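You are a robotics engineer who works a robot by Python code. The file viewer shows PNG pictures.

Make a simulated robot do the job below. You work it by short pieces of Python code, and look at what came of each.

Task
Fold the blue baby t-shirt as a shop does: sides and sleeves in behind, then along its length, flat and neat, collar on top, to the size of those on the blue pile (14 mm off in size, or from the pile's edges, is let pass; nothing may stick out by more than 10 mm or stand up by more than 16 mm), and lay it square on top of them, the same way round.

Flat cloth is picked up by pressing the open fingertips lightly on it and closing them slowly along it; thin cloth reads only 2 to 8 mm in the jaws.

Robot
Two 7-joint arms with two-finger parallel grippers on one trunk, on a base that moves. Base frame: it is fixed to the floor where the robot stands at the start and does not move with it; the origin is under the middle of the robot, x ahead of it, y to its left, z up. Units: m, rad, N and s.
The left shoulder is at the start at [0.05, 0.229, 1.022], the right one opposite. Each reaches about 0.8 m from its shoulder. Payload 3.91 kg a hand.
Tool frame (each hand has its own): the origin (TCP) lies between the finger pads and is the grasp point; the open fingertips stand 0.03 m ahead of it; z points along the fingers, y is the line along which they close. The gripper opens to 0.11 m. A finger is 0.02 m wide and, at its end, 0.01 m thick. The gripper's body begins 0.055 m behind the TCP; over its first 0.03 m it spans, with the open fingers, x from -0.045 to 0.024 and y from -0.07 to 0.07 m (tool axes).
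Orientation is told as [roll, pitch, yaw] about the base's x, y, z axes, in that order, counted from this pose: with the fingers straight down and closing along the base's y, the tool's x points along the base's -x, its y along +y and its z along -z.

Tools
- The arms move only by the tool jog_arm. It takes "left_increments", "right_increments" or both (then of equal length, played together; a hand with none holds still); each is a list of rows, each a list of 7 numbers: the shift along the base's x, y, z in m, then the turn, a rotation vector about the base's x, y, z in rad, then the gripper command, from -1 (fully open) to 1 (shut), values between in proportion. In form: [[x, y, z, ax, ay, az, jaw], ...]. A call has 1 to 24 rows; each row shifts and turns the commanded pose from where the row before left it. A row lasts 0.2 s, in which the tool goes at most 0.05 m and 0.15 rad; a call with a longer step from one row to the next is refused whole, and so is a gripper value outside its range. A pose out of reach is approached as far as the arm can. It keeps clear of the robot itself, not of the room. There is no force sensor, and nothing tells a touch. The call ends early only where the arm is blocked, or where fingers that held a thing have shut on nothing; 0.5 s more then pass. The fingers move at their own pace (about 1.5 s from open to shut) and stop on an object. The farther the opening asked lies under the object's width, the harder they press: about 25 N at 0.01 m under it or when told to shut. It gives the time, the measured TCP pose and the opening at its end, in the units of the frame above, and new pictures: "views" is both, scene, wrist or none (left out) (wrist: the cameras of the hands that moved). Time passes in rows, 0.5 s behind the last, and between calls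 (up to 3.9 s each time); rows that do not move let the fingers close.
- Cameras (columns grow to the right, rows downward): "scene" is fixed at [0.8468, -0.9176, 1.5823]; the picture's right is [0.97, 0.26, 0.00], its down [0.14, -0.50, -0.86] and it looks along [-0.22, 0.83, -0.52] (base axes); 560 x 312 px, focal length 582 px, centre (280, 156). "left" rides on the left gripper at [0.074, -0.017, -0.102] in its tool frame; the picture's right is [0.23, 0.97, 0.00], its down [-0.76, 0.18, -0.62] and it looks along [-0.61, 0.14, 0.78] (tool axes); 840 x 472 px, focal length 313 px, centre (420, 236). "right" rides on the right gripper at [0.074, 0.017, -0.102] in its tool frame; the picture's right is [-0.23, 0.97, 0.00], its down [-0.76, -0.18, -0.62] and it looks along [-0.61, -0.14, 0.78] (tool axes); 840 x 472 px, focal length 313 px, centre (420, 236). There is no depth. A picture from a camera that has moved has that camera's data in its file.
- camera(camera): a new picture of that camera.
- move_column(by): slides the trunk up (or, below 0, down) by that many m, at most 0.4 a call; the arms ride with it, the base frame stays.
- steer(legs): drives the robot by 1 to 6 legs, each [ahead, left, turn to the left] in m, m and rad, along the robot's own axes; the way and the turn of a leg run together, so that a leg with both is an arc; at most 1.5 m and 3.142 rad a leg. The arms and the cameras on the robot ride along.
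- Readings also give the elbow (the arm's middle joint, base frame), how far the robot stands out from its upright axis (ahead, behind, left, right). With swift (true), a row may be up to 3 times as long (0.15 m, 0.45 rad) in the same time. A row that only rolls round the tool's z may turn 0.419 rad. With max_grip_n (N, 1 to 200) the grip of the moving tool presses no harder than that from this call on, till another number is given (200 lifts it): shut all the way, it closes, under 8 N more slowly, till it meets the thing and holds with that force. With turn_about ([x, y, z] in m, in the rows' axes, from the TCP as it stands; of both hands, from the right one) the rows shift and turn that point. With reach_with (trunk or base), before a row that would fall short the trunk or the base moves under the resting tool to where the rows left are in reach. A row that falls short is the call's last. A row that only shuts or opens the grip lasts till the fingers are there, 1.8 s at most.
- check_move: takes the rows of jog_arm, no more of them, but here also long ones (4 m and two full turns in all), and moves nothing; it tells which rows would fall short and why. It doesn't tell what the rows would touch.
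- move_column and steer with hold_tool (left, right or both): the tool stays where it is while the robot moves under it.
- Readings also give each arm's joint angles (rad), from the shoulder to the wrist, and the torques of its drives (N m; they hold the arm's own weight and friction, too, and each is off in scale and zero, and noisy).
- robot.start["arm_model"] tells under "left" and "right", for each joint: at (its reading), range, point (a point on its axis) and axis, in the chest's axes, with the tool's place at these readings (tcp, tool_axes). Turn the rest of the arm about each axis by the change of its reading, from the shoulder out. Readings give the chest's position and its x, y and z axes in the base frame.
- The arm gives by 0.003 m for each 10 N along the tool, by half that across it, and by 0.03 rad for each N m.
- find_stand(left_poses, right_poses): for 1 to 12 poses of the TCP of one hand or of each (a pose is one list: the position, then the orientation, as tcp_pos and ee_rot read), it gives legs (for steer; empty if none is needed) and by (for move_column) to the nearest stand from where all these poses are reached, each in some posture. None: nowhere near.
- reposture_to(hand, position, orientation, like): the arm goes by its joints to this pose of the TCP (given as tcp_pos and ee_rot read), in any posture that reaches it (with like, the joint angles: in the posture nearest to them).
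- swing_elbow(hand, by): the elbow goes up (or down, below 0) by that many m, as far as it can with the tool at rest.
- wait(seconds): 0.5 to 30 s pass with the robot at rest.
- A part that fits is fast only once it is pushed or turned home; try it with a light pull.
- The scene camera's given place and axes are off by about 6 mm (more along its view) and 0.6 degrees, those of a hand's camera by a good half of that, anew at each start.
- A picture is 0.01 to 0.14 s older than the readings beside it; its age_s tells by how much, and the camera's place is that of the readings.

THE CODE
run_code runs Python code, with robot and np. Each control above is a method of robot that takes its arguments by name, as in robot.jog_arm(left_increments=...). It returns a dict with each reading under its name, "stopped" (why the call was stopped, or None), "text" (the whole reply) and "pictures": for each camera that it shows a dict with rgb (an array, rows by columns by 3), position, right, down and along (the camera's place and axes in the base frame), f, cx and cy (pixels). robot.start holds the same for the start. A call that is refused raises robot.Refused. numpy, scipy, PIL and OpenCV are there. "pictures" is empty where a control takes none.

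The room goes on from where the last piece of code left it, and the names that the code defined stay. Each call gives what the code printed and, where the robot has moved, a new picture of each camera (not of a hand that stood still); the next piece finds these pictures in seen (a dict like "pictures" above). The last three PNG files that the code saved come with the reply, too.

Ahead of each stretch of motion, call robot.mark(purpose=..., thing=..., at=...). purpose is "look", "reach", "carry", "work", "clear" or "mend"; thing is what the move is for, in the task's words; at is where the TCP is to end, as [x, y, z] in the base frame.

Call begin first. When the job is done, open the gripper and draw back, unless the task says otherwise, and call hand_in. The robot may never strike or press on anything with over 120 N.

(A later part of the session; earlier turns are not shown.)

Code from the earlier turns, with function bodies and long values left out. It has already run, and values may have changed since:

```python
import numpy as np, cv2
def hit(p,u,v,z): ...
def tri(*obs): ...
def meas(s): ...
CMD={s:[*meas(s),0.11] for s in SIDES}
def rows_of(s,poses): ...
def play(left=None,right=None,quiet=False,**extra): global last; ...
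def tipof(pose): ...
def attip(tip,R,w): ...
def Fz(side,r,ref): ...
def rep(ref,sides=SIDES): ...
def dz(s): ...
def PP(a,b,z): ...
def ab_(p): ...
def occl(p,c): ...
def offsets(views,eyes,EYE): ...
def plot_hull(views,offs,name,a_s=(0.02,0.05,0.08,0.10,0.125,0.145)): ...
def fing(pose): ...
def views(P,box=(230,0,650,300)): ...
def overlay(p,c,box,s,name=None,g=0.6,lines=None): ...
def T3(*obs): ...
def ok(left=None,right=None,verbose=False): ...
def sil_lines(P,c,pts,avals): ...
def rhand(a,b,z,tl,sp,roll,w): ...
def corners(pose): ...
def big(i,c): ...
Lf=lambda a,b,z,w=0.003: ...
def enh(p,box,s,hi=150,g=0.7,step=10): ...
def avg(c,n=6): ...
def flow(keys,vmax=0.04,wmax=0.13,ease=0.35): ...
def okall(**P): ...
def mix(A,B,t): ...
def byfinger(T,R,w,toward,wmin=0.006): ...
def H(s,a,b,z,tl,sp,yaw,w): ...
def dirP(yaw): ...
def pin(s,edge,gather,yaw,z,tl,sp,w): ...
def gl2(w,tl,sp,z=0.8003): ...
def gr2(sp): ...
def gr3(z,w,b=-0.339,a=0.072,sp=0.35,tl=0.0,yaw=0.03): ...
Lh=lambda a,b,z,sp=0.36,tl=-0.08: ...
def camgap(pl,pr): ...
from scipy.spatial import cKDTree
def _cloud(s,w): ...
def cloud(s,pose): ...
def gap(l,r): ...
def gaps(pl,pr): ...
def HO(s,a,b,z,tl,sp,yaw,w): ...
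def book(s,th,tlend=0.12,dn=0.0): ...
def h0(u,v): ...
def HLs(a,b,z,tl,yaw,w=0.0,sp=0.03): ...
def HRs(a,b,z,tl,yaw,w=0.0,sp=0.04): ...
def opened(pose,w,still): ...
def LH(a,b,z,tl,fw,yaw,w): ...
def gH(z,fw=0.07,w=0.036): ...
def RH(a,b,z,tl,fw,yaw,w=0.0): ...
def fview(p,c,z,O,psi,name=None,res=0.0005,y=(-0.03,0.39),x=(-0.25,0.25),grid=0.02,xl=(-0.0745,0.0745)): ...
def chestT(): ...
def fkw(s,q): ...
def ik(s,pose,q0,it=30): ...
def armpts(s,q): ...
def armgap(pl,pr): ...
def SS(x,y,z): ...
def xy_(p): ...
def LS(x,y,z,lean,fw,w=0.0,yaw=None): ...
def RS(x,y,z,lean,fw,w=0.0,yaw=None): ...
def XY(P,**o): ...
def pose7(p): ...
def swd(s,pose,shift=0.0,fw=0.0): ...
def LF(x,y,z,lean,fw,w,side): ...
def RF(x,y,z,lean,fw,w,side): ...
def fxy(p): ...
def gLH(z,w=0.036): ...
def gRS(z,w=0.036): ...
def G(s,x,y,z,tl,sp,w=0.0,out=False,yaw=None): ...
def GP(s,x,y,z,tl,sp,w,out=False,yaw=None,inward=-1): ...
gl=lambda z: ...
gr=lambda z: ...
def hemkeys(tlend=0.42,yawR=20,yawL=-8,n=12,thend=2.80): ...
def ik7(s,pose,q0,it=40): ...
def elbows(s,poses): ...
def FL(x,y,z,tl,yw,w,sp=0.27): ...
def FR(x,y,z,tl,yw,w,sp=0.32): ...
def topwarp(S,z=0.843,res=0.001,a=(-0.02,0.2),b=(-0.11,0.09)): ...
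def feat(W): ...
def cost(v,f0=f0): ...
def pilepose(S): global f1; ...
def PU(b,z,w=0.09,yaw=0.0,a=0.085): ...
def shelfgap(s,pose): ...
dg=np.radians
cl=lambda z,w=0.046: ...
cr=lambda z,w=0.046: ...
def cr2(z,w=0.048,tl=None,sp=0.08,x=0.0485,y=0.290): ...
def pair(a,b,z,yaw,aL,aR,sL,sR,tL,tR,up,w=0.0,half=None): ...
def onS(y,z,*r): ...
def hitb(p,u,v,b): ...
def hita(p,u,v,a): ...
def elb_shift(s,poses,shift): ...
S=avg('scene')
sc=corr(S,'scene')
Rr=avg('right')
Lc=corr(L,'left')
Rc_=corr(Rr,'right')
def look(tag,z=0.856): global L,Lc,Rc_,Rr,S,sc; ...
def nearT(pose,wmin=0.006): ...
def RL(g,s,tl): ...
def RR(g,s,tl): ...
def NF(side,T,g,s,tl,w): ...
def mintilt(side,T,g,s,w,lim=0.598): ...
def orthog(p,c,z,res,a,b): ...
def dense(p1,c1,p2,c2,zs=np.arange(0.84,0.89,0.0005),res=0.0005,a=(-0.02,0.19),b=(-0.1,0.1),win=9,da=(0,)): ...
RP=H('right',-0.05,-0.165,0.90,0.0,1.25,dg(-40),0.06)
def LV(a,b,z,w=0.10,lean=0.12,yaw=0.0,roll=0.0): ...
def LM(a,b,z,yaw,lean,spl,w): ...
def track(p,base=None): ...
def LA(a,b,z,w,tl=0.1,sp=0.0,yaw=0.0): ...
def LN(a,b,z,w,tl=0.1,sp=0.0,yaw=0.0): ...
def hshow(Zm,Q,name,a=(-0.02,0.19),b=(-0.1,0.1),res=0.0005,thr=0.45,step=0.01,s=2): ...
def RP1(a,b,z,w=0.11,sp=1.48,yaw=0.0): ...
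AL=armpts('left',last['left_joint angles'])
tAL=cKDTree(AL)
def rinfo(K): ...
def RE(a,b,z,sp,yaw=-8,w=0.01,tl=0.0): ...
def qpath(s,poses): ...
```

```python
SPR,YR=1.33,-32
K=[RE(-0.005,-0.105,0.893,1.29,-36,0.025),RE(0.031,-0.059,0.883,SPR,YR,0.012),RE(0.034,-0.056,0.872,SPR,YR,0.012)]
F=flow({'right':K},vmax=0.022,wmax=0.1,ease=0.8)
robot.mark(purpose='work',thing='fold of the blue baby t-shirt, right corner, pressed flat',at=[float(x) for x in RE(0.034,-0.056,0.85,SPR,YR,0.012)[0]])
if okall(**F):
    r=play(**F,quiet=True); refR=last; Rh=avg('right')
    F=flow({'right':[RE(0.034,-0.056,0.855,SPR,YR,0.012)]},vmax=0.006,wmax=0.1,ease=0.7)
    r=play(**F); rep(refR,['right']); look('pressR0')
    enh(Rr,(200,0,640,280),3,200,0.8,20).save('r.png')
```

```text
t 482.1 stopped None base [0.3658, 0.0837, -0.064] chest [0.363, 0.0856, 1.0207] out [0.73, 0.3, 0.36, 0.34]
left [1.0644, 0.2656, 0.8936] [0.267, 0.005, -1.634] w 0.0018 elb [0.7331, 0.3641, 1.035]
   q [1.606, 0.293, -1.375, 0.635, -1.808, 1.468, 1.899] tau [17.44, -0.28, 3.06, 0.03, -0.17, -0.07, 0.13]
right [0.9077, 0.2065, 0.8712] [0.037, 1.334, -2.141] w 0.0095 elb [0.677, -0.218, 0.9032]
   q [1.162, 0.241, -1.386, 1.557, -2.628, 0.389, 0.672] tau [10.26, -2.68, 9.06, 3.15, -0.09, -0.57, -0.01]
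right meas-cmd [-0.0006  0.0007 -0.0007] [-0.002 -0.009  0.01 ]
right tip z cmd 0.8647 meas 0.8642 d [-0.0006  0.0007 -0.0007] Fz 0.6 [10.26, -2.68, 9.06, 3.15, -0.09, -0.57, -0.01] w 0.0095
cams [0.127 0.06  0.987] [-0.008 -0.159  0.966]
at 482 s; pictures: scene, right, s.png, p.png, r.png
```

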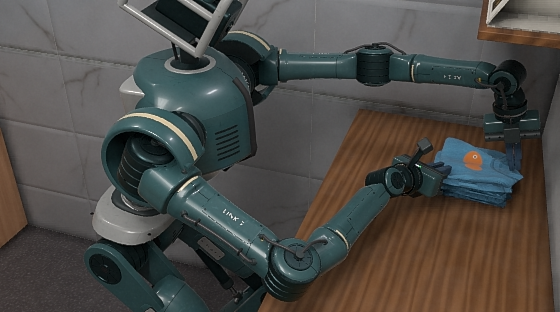

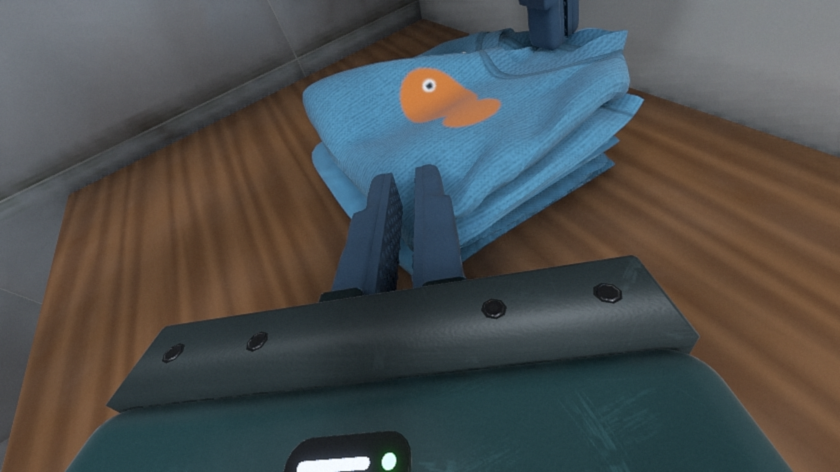

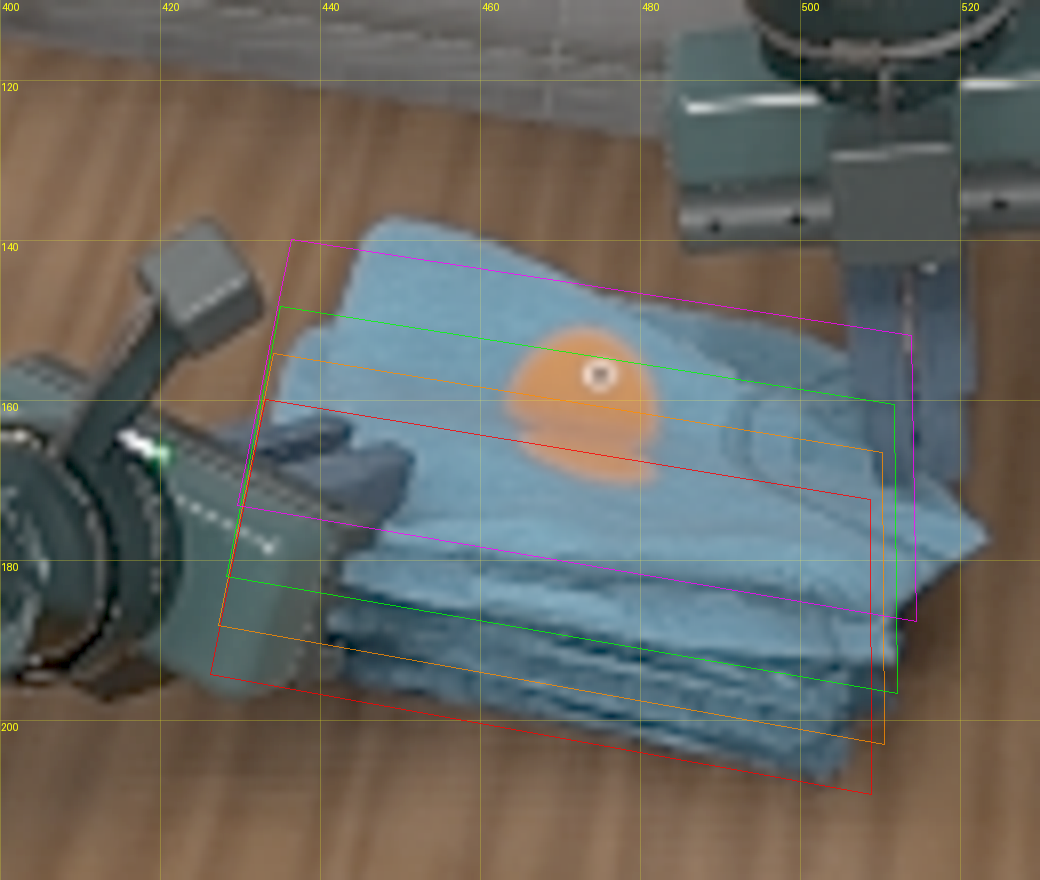

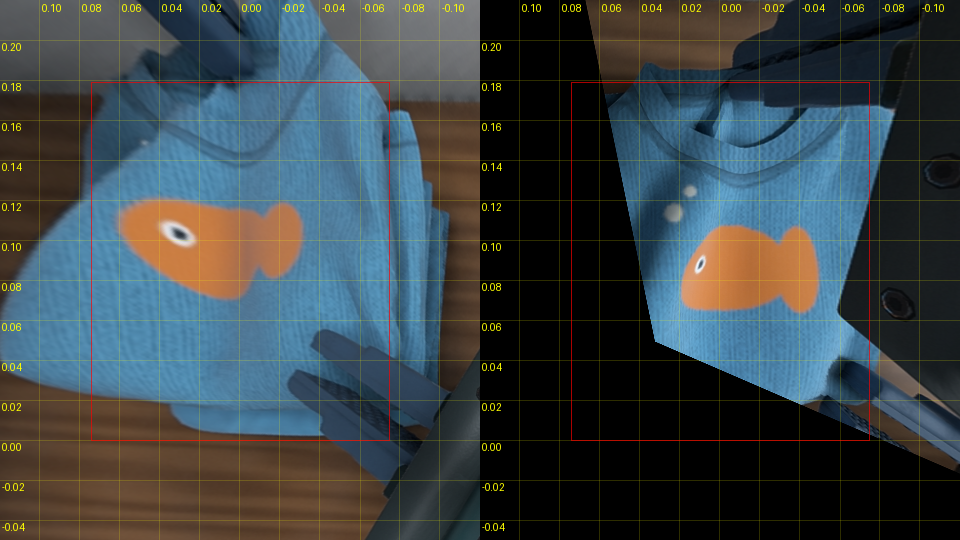

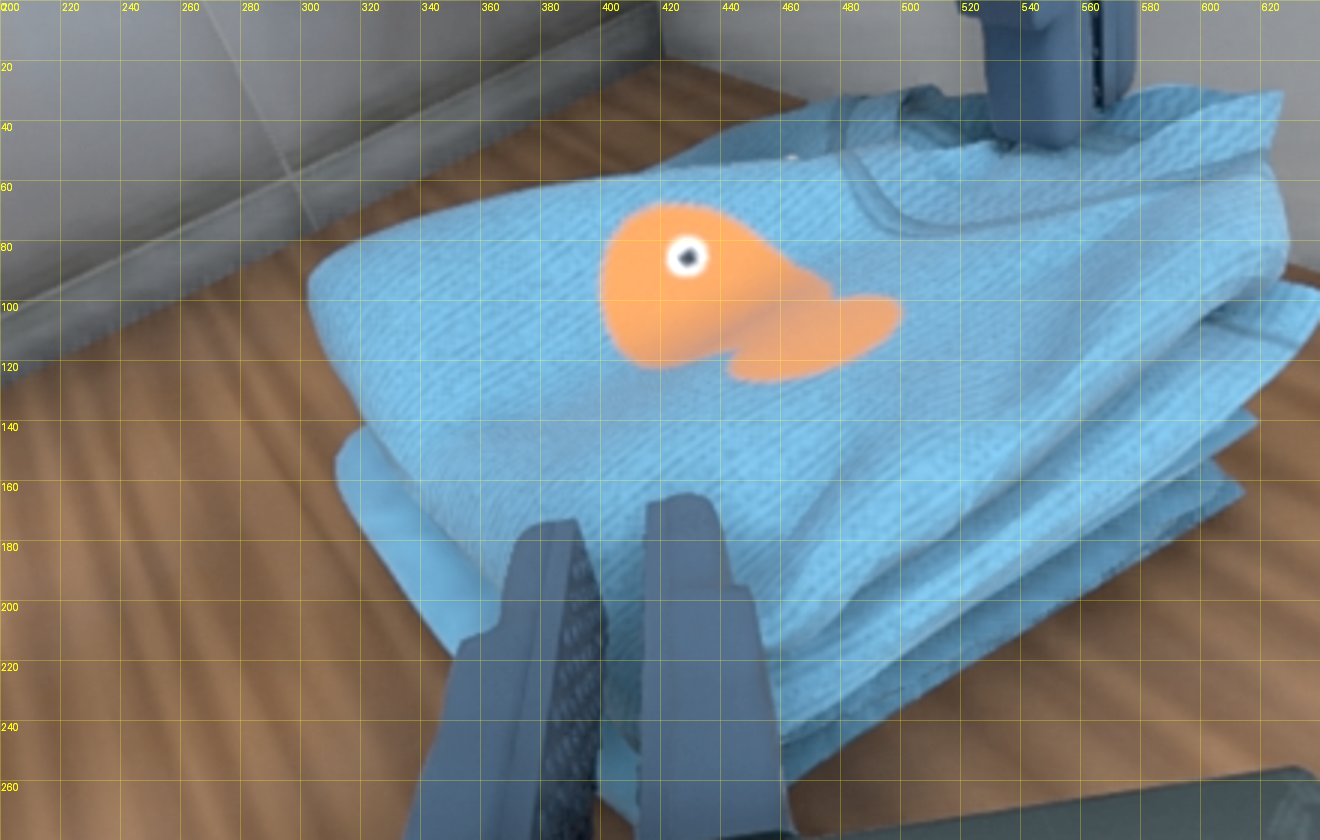

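```python
refR=last
for z in (0.851,0.8485,0.8465,0.845):
    r=play(right=[RE(0.034,-0.056,z,SPR,YR,0.012)],quiet=True); rep(refR,['right'])
    if Fz('right',last,refR)>4.5 or (meas('right')[0]-CMD['right'][0])[2]>0.001: break
look('pressR1'); enh(Rr,(200,0,640,280),3,200,0.8,20).save('r.png')
```

```text
right tip z cmd 0.8607 meas 0.8607 d [-0.0005  0.0006 -0.0003] Fz -0.2 [9.3, -2.47, 9.52, 3.75, -0.18, -0.44, -0.01] w 0.0119
right tip z cmd 0.8582 meas 0.8587 d [-0.0005  0.0008  0.0002] Fz 1.1 [9.27, -2.37, 8.87, 2.77, -0.09, -0.31, -0.02] w 0.0119
right tip z cmd 0.8562 meas 0.8576 d [-0.0006  0.0003  0.0011] Fz 4.2 [8.25, -1.81, 7.26, 2.12, 0.08, 0.11, 0.02] w 0.0119
cams [0.127 0.06  0.987] [-0.009 -0.16   0.958]
at 491 s; pictures: scene, right, s.png, p.png, r.png
```

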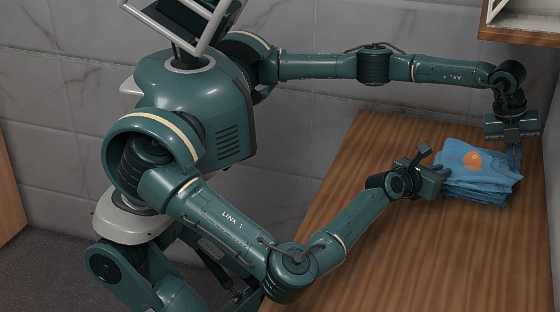

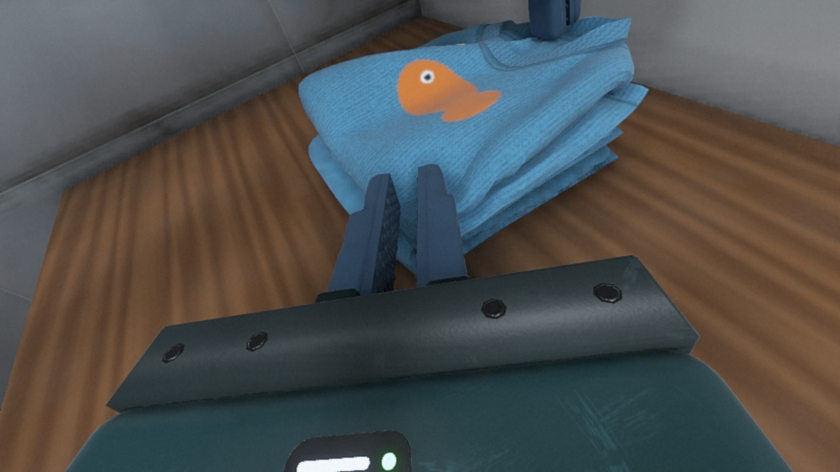

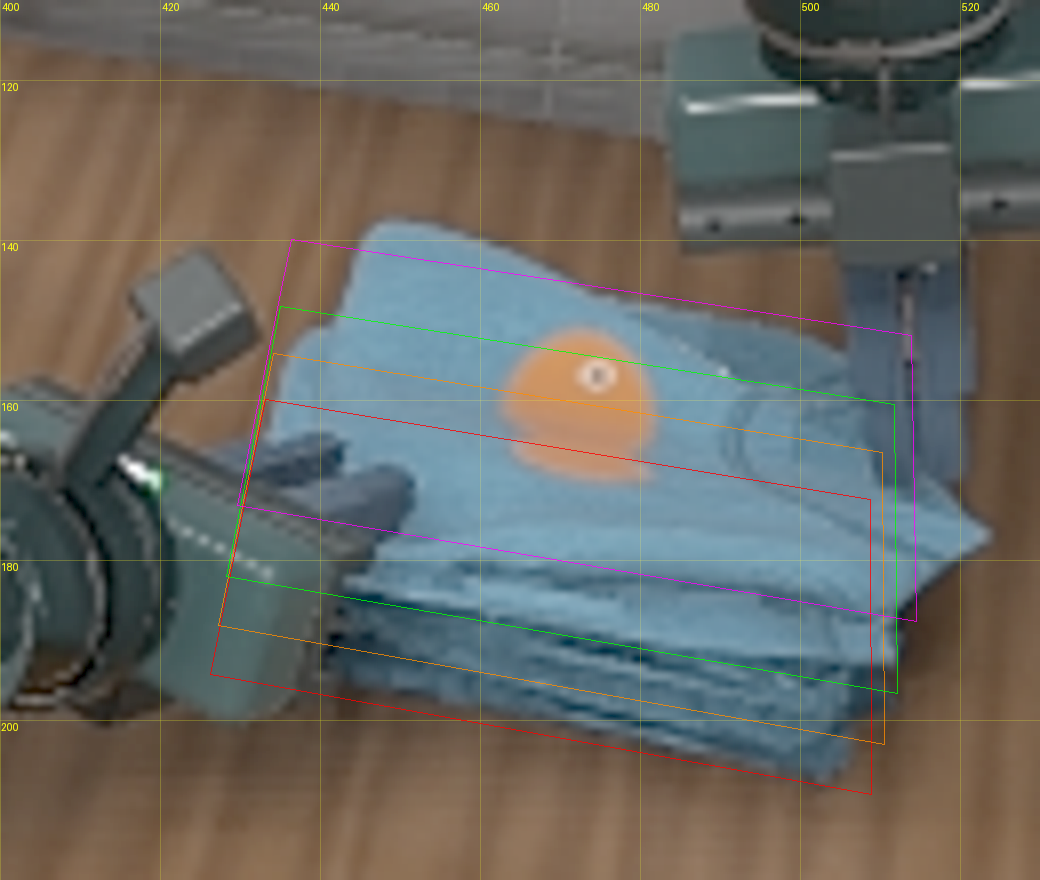

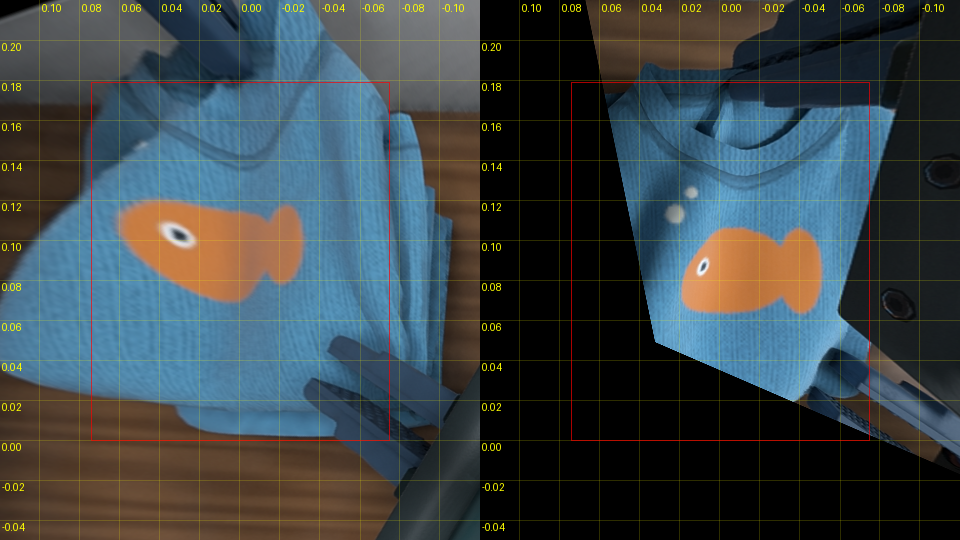

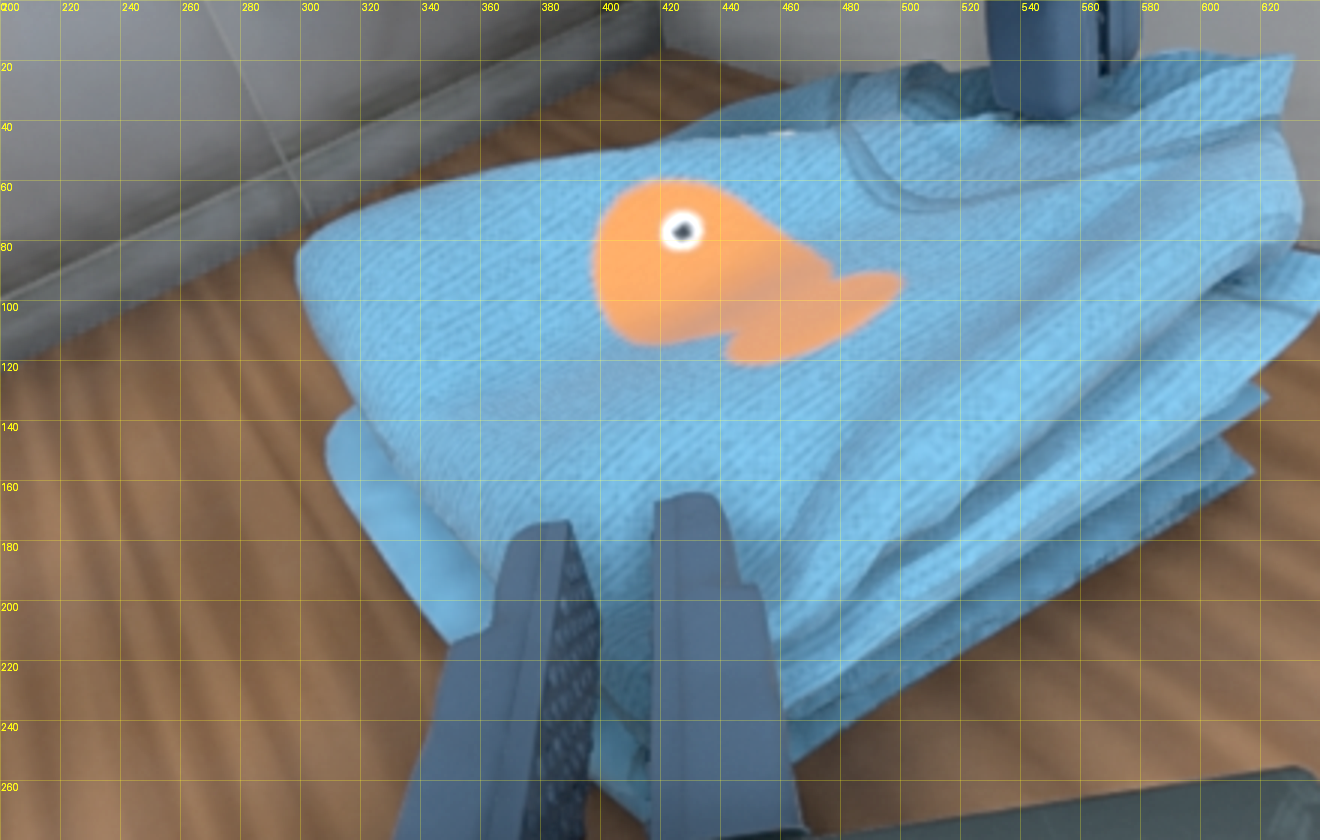

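```python
def arm_clear(pl,pr):
    ql=last['left_joint angles'];qr=last['right_joint angles'];o=[]
    for l,r_ in zip(pl,pr):
        ql,_=ik7('left',l,ql);qr,_=ik7('right',r_,qr)
        A=armpts('left',ql);B=armpts('right',qr)
        o.append([cKDTree(A).query(cloud('right',r_))[0].min(),cKDTree(A).query(B)[0].min(),gap(l,r_),cKDTree(B).query(cloud('left',l))[0].min(),ab_(fkw('left',ql)[2][3])[1],qr[1],qr[4],qr[5]])
    return np.round(o,3)
for spl,sp,yaw in ((0.5,0.8,-20),(0.5,0.8,-35),(0.6,0.8,-30)):
    PL=LA(0.1805,-0.008,0.865,0,0.32,spl)
    KL=[mix(CMD['left'],PL,0.35),mix(CMD['left'],PL,0.85),PL,PL]
    KR=[RE(0.033,-0.056,0.885,1.28,YR,0.012),RE(0.028,0.0,0.893,1.0,(YR+yaw)/2,0.008),RE(0.027,0.058,0.889,sp,yaw,0.006),RE(0.027,0.061,0.849,sp,yaw,0.006)]
    F=flow({'left':KL,'right':KR},vmax=0.02,wmax=0.1,ease=0.5)
    print(spl,sp,yaw,okall(**F),swd('left',PL).round(3),swd('right',KR[-1]).round(3),swd('right',KR[-2]).round(3));print(arm_clear(F['left'],F['right'])[::2])
    C=np.array([ab_(x) for x in cloud('right',KR[-1])]);m=np.linalg.norm(C-ab_(tipof(KR[-1])),axis=1)>0.07;print('body lowest',C[m][C[m][:,2].argmin()].round(3))
```

```text
0.5 0.8 -20 True 0.596 0.584 0.582
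[[ 0.137  0.216  0.062  0.132  0.076  0.239 -2.593  0.423]
 [ 0.13   0.215  0.048  0.132  0.091  0.241 -2.493  0.483]
 [ 0.121  0.202  0.04   0.119  0.104  0.153 -2.131  0.517]
 [ 0.111  0.174  0.039  0.092  0.11  -0.043 -1.731  0.614]
 [ 0.08   0.134  0.018  0.069  0.111 -0.269 -1.522  0.775]
 [ 0.067  0.132  0.005  0.068  0.111 -0.343 -1.48   0.829]
 [ 0.069  0.151  0.002  0.076  0.111 -0.347 -1.498  0.786]]
body lowest [-0.069  0.005  0.883]
0.5 0.8 -35 True 0.596 0.57 0.568
[[ 0.137  0.216  0.062  0.132  0.077  0.239 -2.593  0.423]
 [ 0.13   0.215  0.048  0.132  0.091  0.241 -2.492  0.483]
 [ 0.122  0.204  0.041  0.12   0.104  0.139 -2.29   0.62 ]
 [ 0.112  0.171  0.039  0.098  0.109 -0.059 -2.08   0.749]
 [ 0.073  0.13   0.032  0.08   0.111 -0.277 -1.921  0.843]
 [ 0.068  0.127  0.021  0.08   0.111 -0.343 -1.883  0.87 ]
 [ 0.069  0.144  0.018  0.089  0.111 -0.346 -1.915  0.825]]
body lowest [-0.08   0.032  0.883]
0.6 0.8 -30 True 0.602 0.573 0.572
[[ 0.138  0.217  0.063  0.133  0.076  0.238 -2.597  0.42 ]
 [ 0.132  0.217  0.05   0.133  0.091  0.241 -2.508  0.475]
 [ 0.127  0.211  0.046  0.128  0.102  0.181 -2.302  0.562]
 [ 0.115  0.188  0.039  0.108  0.107  0.002 -2.037  0.672]
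 [ 0.09   0.147  0.039  0.086  0.106 -0.198 -1.85   0.766]
 [ 0.07   0.127  0.031  0.077  0.104 -0.33  -1.744  0.852]
 [ 0.078  0.14   0.018  0.082  0.104 -0.336 -1.769  0.811]]
body lowest [-0.077  0.023  0.883]
at 497 s; pictures: scene
```

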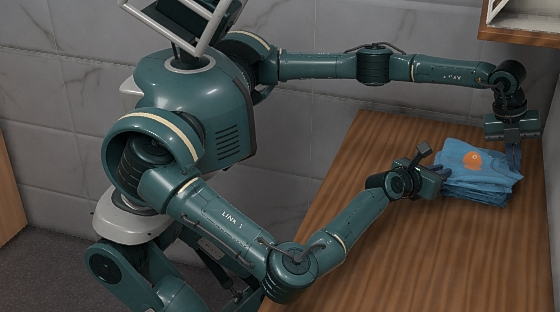

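```python
for spl,sp,yaw in ((0.5,0.85,-50),(0.5,0.9,-60),(0.42,0.9,-60)):
    PL=LA(0.1805,-0.008,0.865,0,0.31,spl)
    KL=[mix(CMD['left'],PL,0.35),mix(CMD['left'],PL,0.85),PL,PL]
    KR=[RE(0.033,-0.056,0.885,1.28,YR-2,0.012),RE(0.026,0.0,0.893,1.05,(YR+yaw)/2-4,0.008),RE(0.029,0.058,0.889,sp,yaw,0.006),RE(0.030,0.060,0.849,sp,yaw,0.006)]
    F=flow({'left':KL,'right':KR},vmax=0.02,wmax=0.1,ease=0.5)
    print(spl,sp,yaw,okall(**F),swd('left',PL).round(3),swd('right',KR[-1]).round(3),swd('right',KR[-2]).round(3));print(arm_clear(F['left'],F['right'])[::2])
    C=np.array([ab_(x) for x in cloud('right',KR[-1])]);m=np.linalg.norm(C-ab_(tipof(KR[-1])),axis=1)>0.07;print('body lowest',C[m][C[m][:,2].argmin()].round(3))
```

```text
0.5 0.85 -50 True 0.598 0.563 0.561
[[ 0.138  0.217  0.062  0.133  0.076  0.235 -2.609  0.433]
 [ 0.131  0.216  0.049  0.133  0.089  0.23  -2.559  0.527]
 [ 0.127  0.212  0.045  0.128  0.1    0.136 -2.552  0.738]
 [ 0.115  0.177  0.043  0.114  0.106 -0.062 -2.532  0.947]
 [ 0.073  0.135  0.041  0.097  0.107 -0.265 -2.429  1.015]
 [ 0.052  0.116  0.04   0.09   0.107 -0.392 -2.351  1.053]
 [ 0.065  0.131  0.04   0.098  0.107 -0.393 -2.383  1.013]]
body lowest [-0.082  0.058  0.879]
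right hand would fall short: row 13 (row 13: joint 2 at its end (1 is at the shoulder); short by 0.008 m and 0.0 rad; no clear posture reaches the last pose from here; it does with the base 0.071 m ahead and 0.071 to the left; it does with the tool turned by [
0.5 0.9 -60 False 0.598 0.563 0.56
[[ 0.138  0.217  0.062  0.132  0.076  0.235 -2.609  0.435]
 [ 0.131  0.216  0.049  0.133  0.089  0.229 -2.557  0.531]
 [ 0.128  0.213  0.046  0.129  0.1    0.126 -2.605  0.78 ]
 [ 0.112  0.177  0.043  0.117  0.106 -0.081 -2.633  1.02 ]
 [ 0.069  0.134  0.042  0.104  0.107 -0.298 -2.611  1.115]
 [ 0.041  0.111  0.041  0.1    0.107 -0.448 -2.581  1.152]
 [ 0.053  0.124  0.05   0.107  0.107 -0.449 -2.612  1.112]]
body lowest [-0.082  0.077  0.874]
right hand would fall short: row 13 (row 13: joint 2 at its end (1 is at the shoulder); short by 0.008 m and 0.0 rad; no clear posture reaches the last pose from here; it does with the base 0.071 m ahead and 0.071 to the left; it does with the tool turned by [
0.42 0.9 -60 False 0.593 0.563 0.56
[[ 0.137  0.216  0.062  0.132  0.075  0.235 -2.609  0.435]
 [ 0.13   0.215  0.048  0.131  0.088  0.229 -2.557  0.531]
 [ 0.126  0.21   0.044  0.127  0.098  0.126 -2.605  0.78 ]
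 [ 0.11   0.173  0.043  0.114  0.105 -0.081 -2.633  1.02 ]
 [ 0.068  0.132  0.042  0.103  0.108 -0.298 -2.611  1.115]
 [ 0.04   0.109  0.041  0.1    0.109 -0.448 -2.581  1.152]
 [ 0.054  0.122  0.051  0.107  0.109 -0.449 -2.612  1.112]]
body lowest [-0.082  0.077  0.874]
at 503 s; pictures: scene
```

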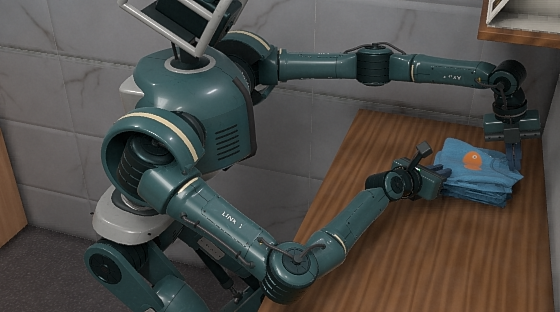

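```python
spl,sp,yaw=0.55,0.85,-45
PL=LA(0.1805,-0.008,0.865,0,0.315,spl)
KL=[mix(CMD['left'],PL,0.35),mix(CMD['left'],PL,0.85),PL]
KR=[RE(0.034,-0.056,0.880,1.29,YR-1,0.012),RE(0.026,0.0,0.892,1.05,-41,0.008),RE(0.024,0.052,0.889,sp,yaw,0.006)]
F=flow({'left':KL,'right':KR},vmax=0.018,wmax=0.09,ease=0.6)
C=arm_clear(F['left'],F['right']);print(C.min(0))
robot.mark(purpose='work',thing='fold of the blue baby t-shirt, left corner, pressed flat',at=[float(x) for x in RE(0.026,0.058,0.849,sp,yaw,0.006)[0]])
if okall(**F) and C[:,0].min()>0.055 and C[:,2].min()>0.03:
    r=play(**F); look('hoverL',0.862)
    enh(Rr,(200,0,640,280),3,200,0.8,20).save('r.png')
```

```text
[ 0.062  0.125  0.042  0.092  0.075 -0.324 -2.612  0.418]
t 506.3 stopped None base [0.3658, 0.0837, -0.064] chest [0.3629, 0.0856, 1.0214] out [0.73, 0.3, 0.41, 0.3]
left [1.0655, 0.2821, 0.8894] [0.367, -0.511, -1.822] w 0.0018 elb [0.7229, 0.4018, 1.006]
   q [1.489, 0.414, -1.091, 0.531, -1.47, 1.4, 1.536] tau [16.77, 0.52, 2.93, 1.69, 0.5, -0.2, 0.14]
right [0.9076, 0.3258, 0.9161] [0.003, 0.855, -2.398] w 0.008 elb [0.693, -0.0478, 0.9971]
   q [1.471, -0.319, -1.356, 1.03, -2.246, 0.998, 0.623] tau [10.0, -0.99, 7.69, 2.21, -0.27, -0.42, 0.12]
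left meas-cmd [-0.0002 -0.0011  0.0001] [ 0.008 -0.004 -0.005]
right meas-cmd [-0.0005  0.0004 -0.0002] [ 0.002 -0.005  0.014]
cams [0.139 0.118 0.931] [0.005 0.005 1.039]
at 507 s; pictures: scene, right, left, s.png, p.png, r.png
```

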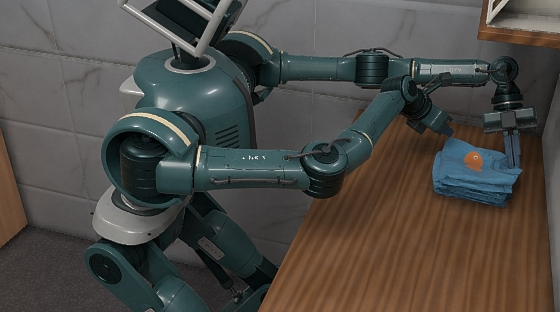

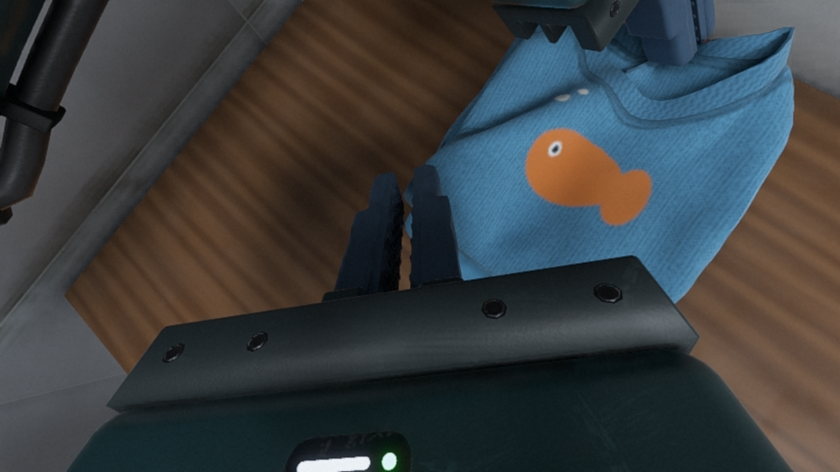

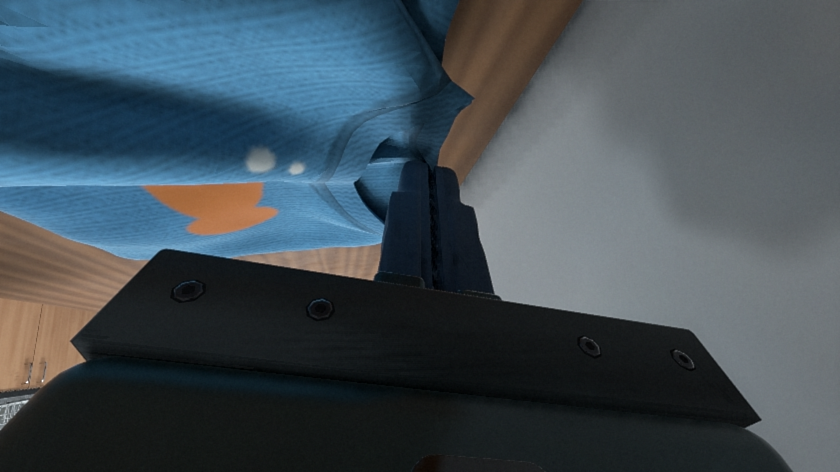

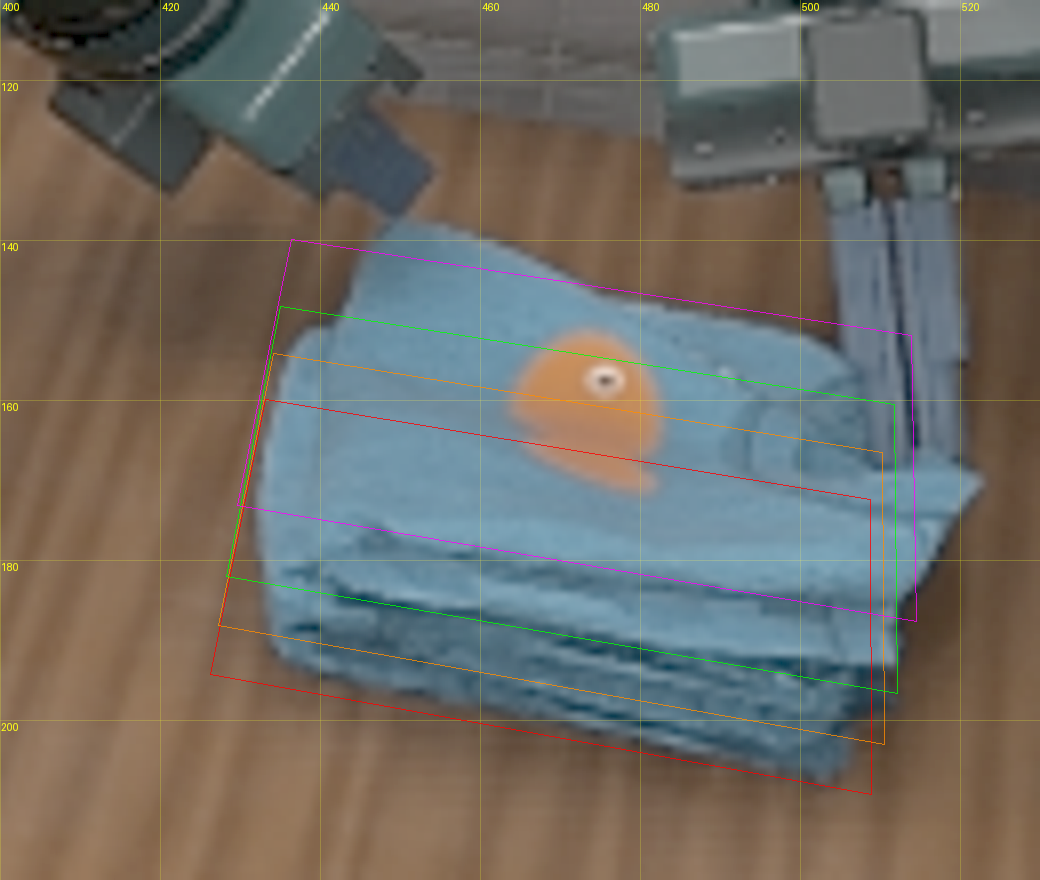

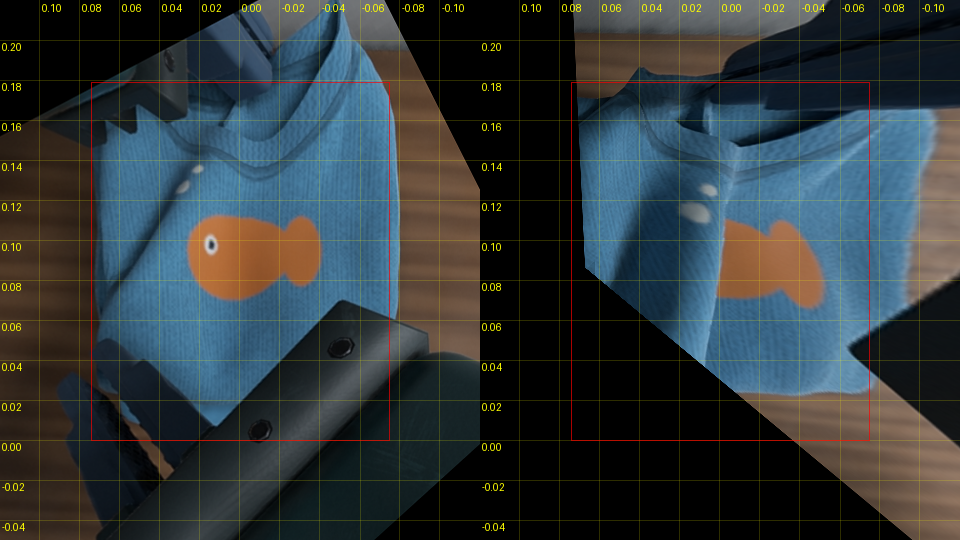

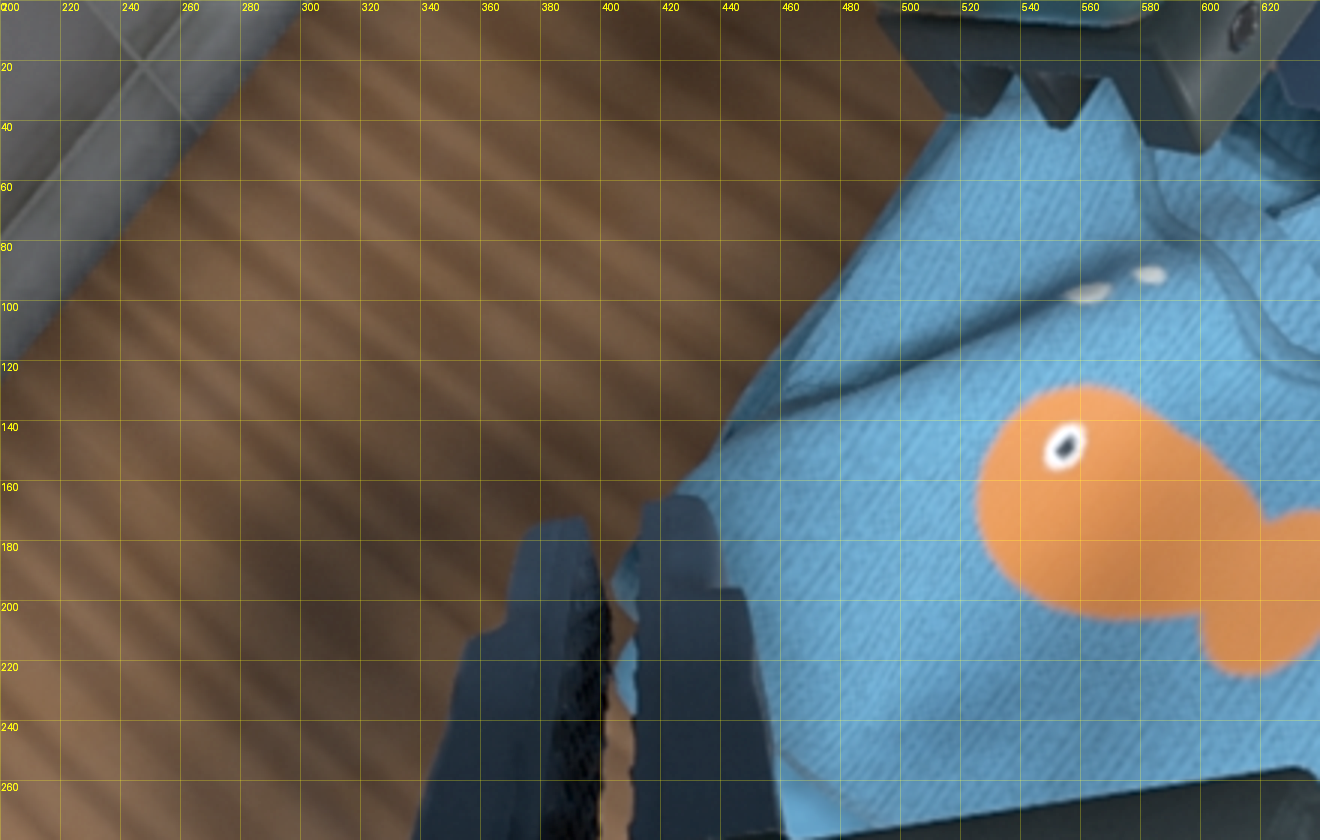

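```python
F=flow({'right':[RE(0.029,0.0565,0.872,sp,yaw,0.006),RE(0.030,0.057,0.853,sp,yaw,0.006)]},vmax=0.009,wmax=0.1,ease=0.7)
if okall(**F):
    r=play(**F,quiet=True); refR=last
    for z in (0.849,0.8465,0.8445):
        r=play(right=[RE(0.030,0.057,z,sp,yaw,0.006)],quiet=True); rep(refR,['right'])
        if Fz('right',last,refR)>3.5 or (meas('right')[0]-CMD['right'][0])[2]>0.001: break
    look('pressL1',0.856); enh(Rr,(300,0,820,300),2,200,0.8,20).save('r.png')
```

```text
right tip z cmd 0.8565 meas 0.8565 d [-0.0003  0.0004 -0.    ] Fz 1.7 [8.92, -1.67, 6.79, 2.28, -0.15, -0.24, 0.1] w 0.0063
right tip z cmd 0.8540 meas 0.8554 d [-0.0007  0.0003  0.0013] Fz 4.4 [8.04, -1.65, 5.47, 1.83, -0.02, -0.03, 0.17] w 0.0063
cams [0.139 0.118 0.932] [0.011 0.011 0.998]
at 510 s; pictures: scene, right, s.png, p.png, r.png
```

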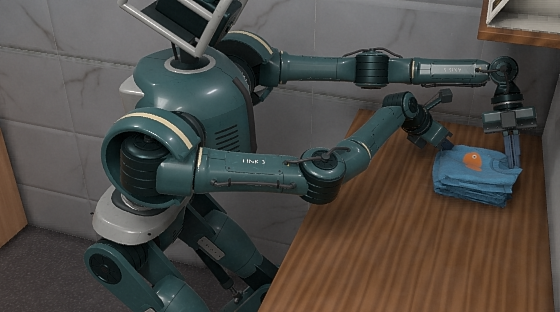

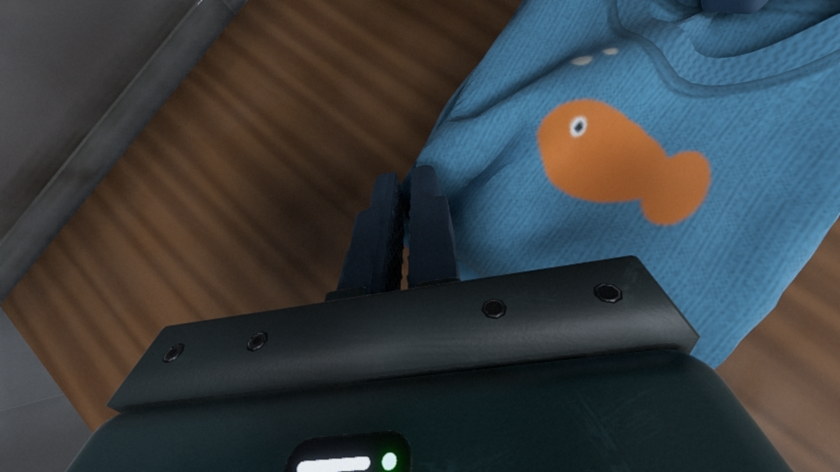

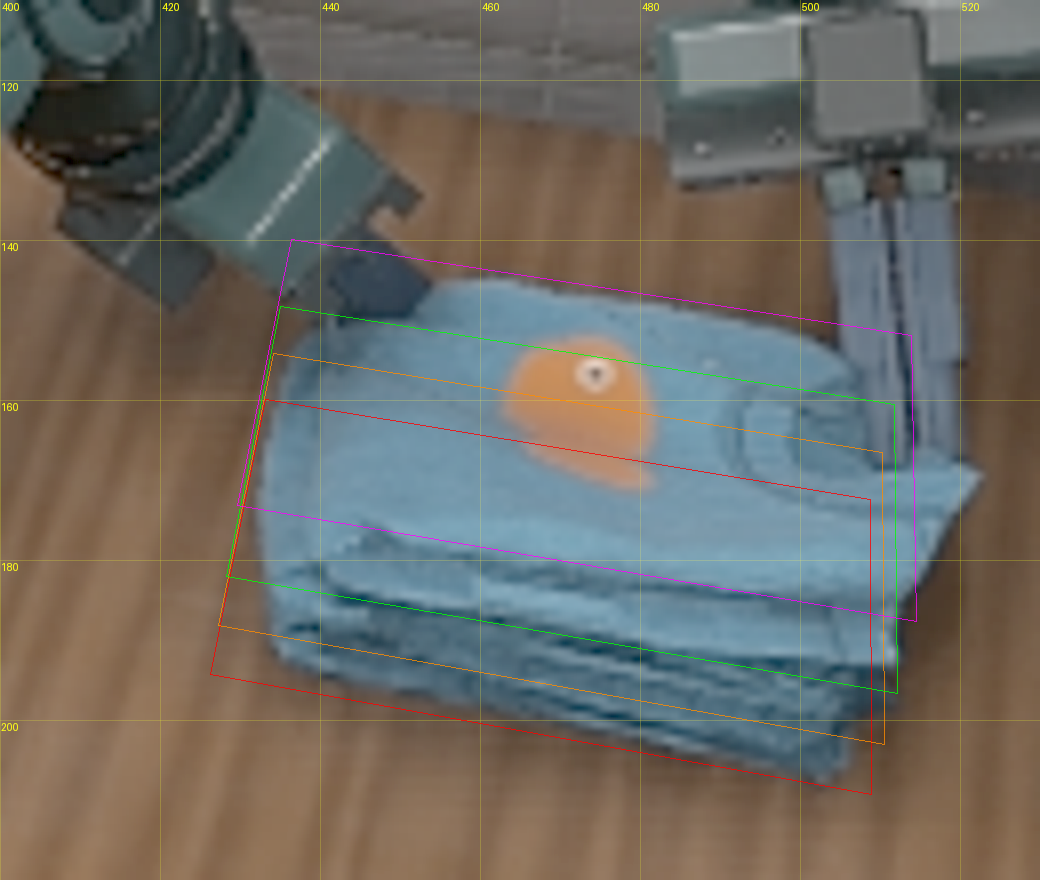

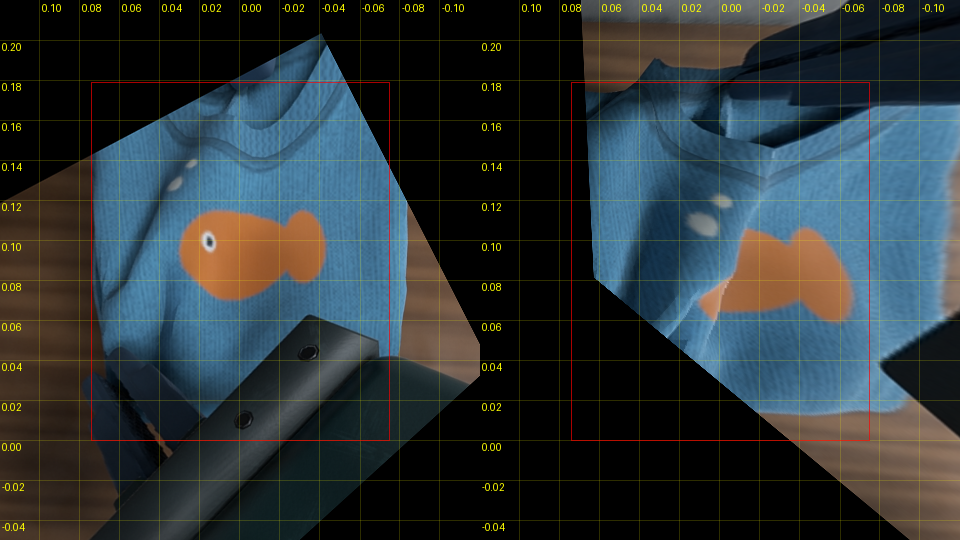

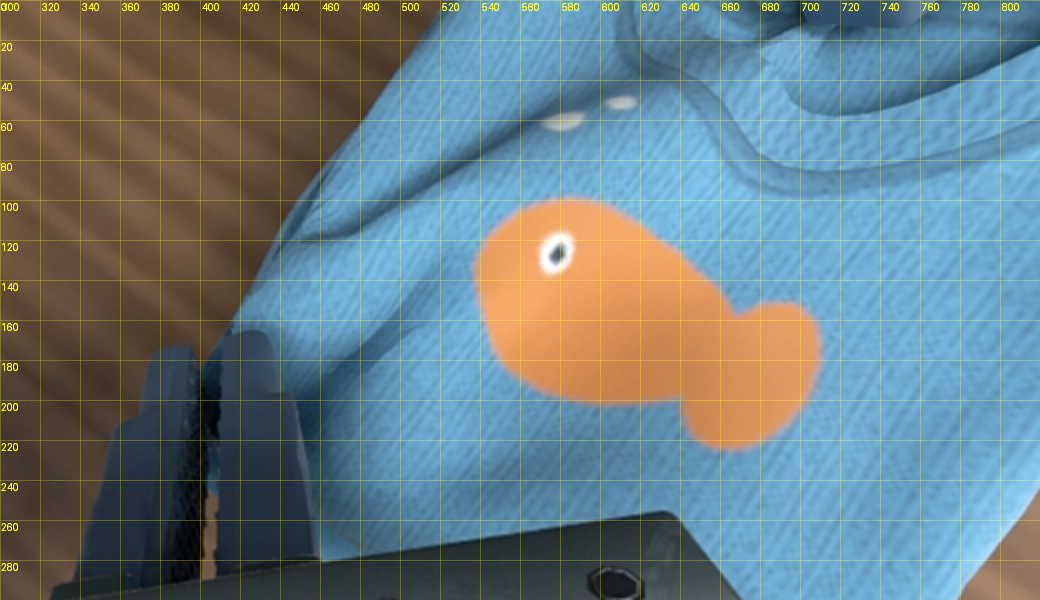

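```python
PL2=LA(0.176,-0.008,0.888,0,0.26,0.0)
KL=[CMD['left'],mix(CMD['left'],PL2,0.1),mix(CMD['left'],PL2,0.6),PL2]
KR=[RE(0.028,0.056,0.880,sp,yaw,0.008),RE(0.0,0.0,0.895,0.95,-44,0.02),RE(-0.04,-0.11,0.895,1.15,-41,0.045),RP]
F=flow({'left':KL,'right':KR},vmax=0.028,wmax=0.1,ease=0.7)
C=arm_clear(F['left'],F['right']);print(len(C),C.min(0),min(shelfgap('left',p) for p in F['left']),max(swd('left',p) for p in F['left']))
robot.mark(purpose='work',thing='top half of the folded t-shirt, lifted by the collar and laid straight',at=[float(x) for x in LA(0.182,-0.008,0.853,0,0.27)[0]])
if okall(**F) and C[:,0].min()>0.055 and C[:,2].min()>0.03 and min(shelfgap('left',p) for p in F['left'])>0.018:
    r=play(**F); look('liftcollar',0.862)
    enh(Rr,(290,0,550,170),4,200,0.8,20).save('r.png')
```

```text
12 [ 0.066  0.128  0.038  0.09   0.07  -0.347 -2.752  0.8  ] 0.021397029074365692 0.599939293403883
t 512.5 stopped None base [0.3658, 0.0837, -0.064] chest [0.363, 0.0855, 1.0218] out [0.73, 0.3, 0.36, 0.45]
left [1.0609, 0.2665, 0.9164] [0.261, 0.007, -1.632] w 0.0018 elb [0.7321, 0.364, 1.0481]
   q [1.644, 0.295, -1.377, 0.635, -1.796, 1.51, 1.901] tau [17.38, 0.4, 3.02, 0.14, -0.15, 0.01, 0.15]
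right [0.8133, 0.1029, 0.9086] [0.023, 1.251, -2.299] w 0.0598 elb [0.635, -0.3202, 0.9191]
   q [1.159, 0.602, -1.337, 2.178, -2.751, 0.799, 0.934] tau [7.9, -0.83, 9.2, 2.3, -0.35, -0.37, 0.03]
left meas-cmd [ 0.0004 -0.0013 -0.0006] [ 0.007 -0.001 -0.004]
right meas-cmd [-0.0008 -0.     -0.0009] [-0.004 -0.006  0.006]
cams [0.124 0.06  1.01 ] [-0.102 -0.257  1.01 ]
at 520 s; pictures: scene, right, left, s.png, p.png, r.png
```

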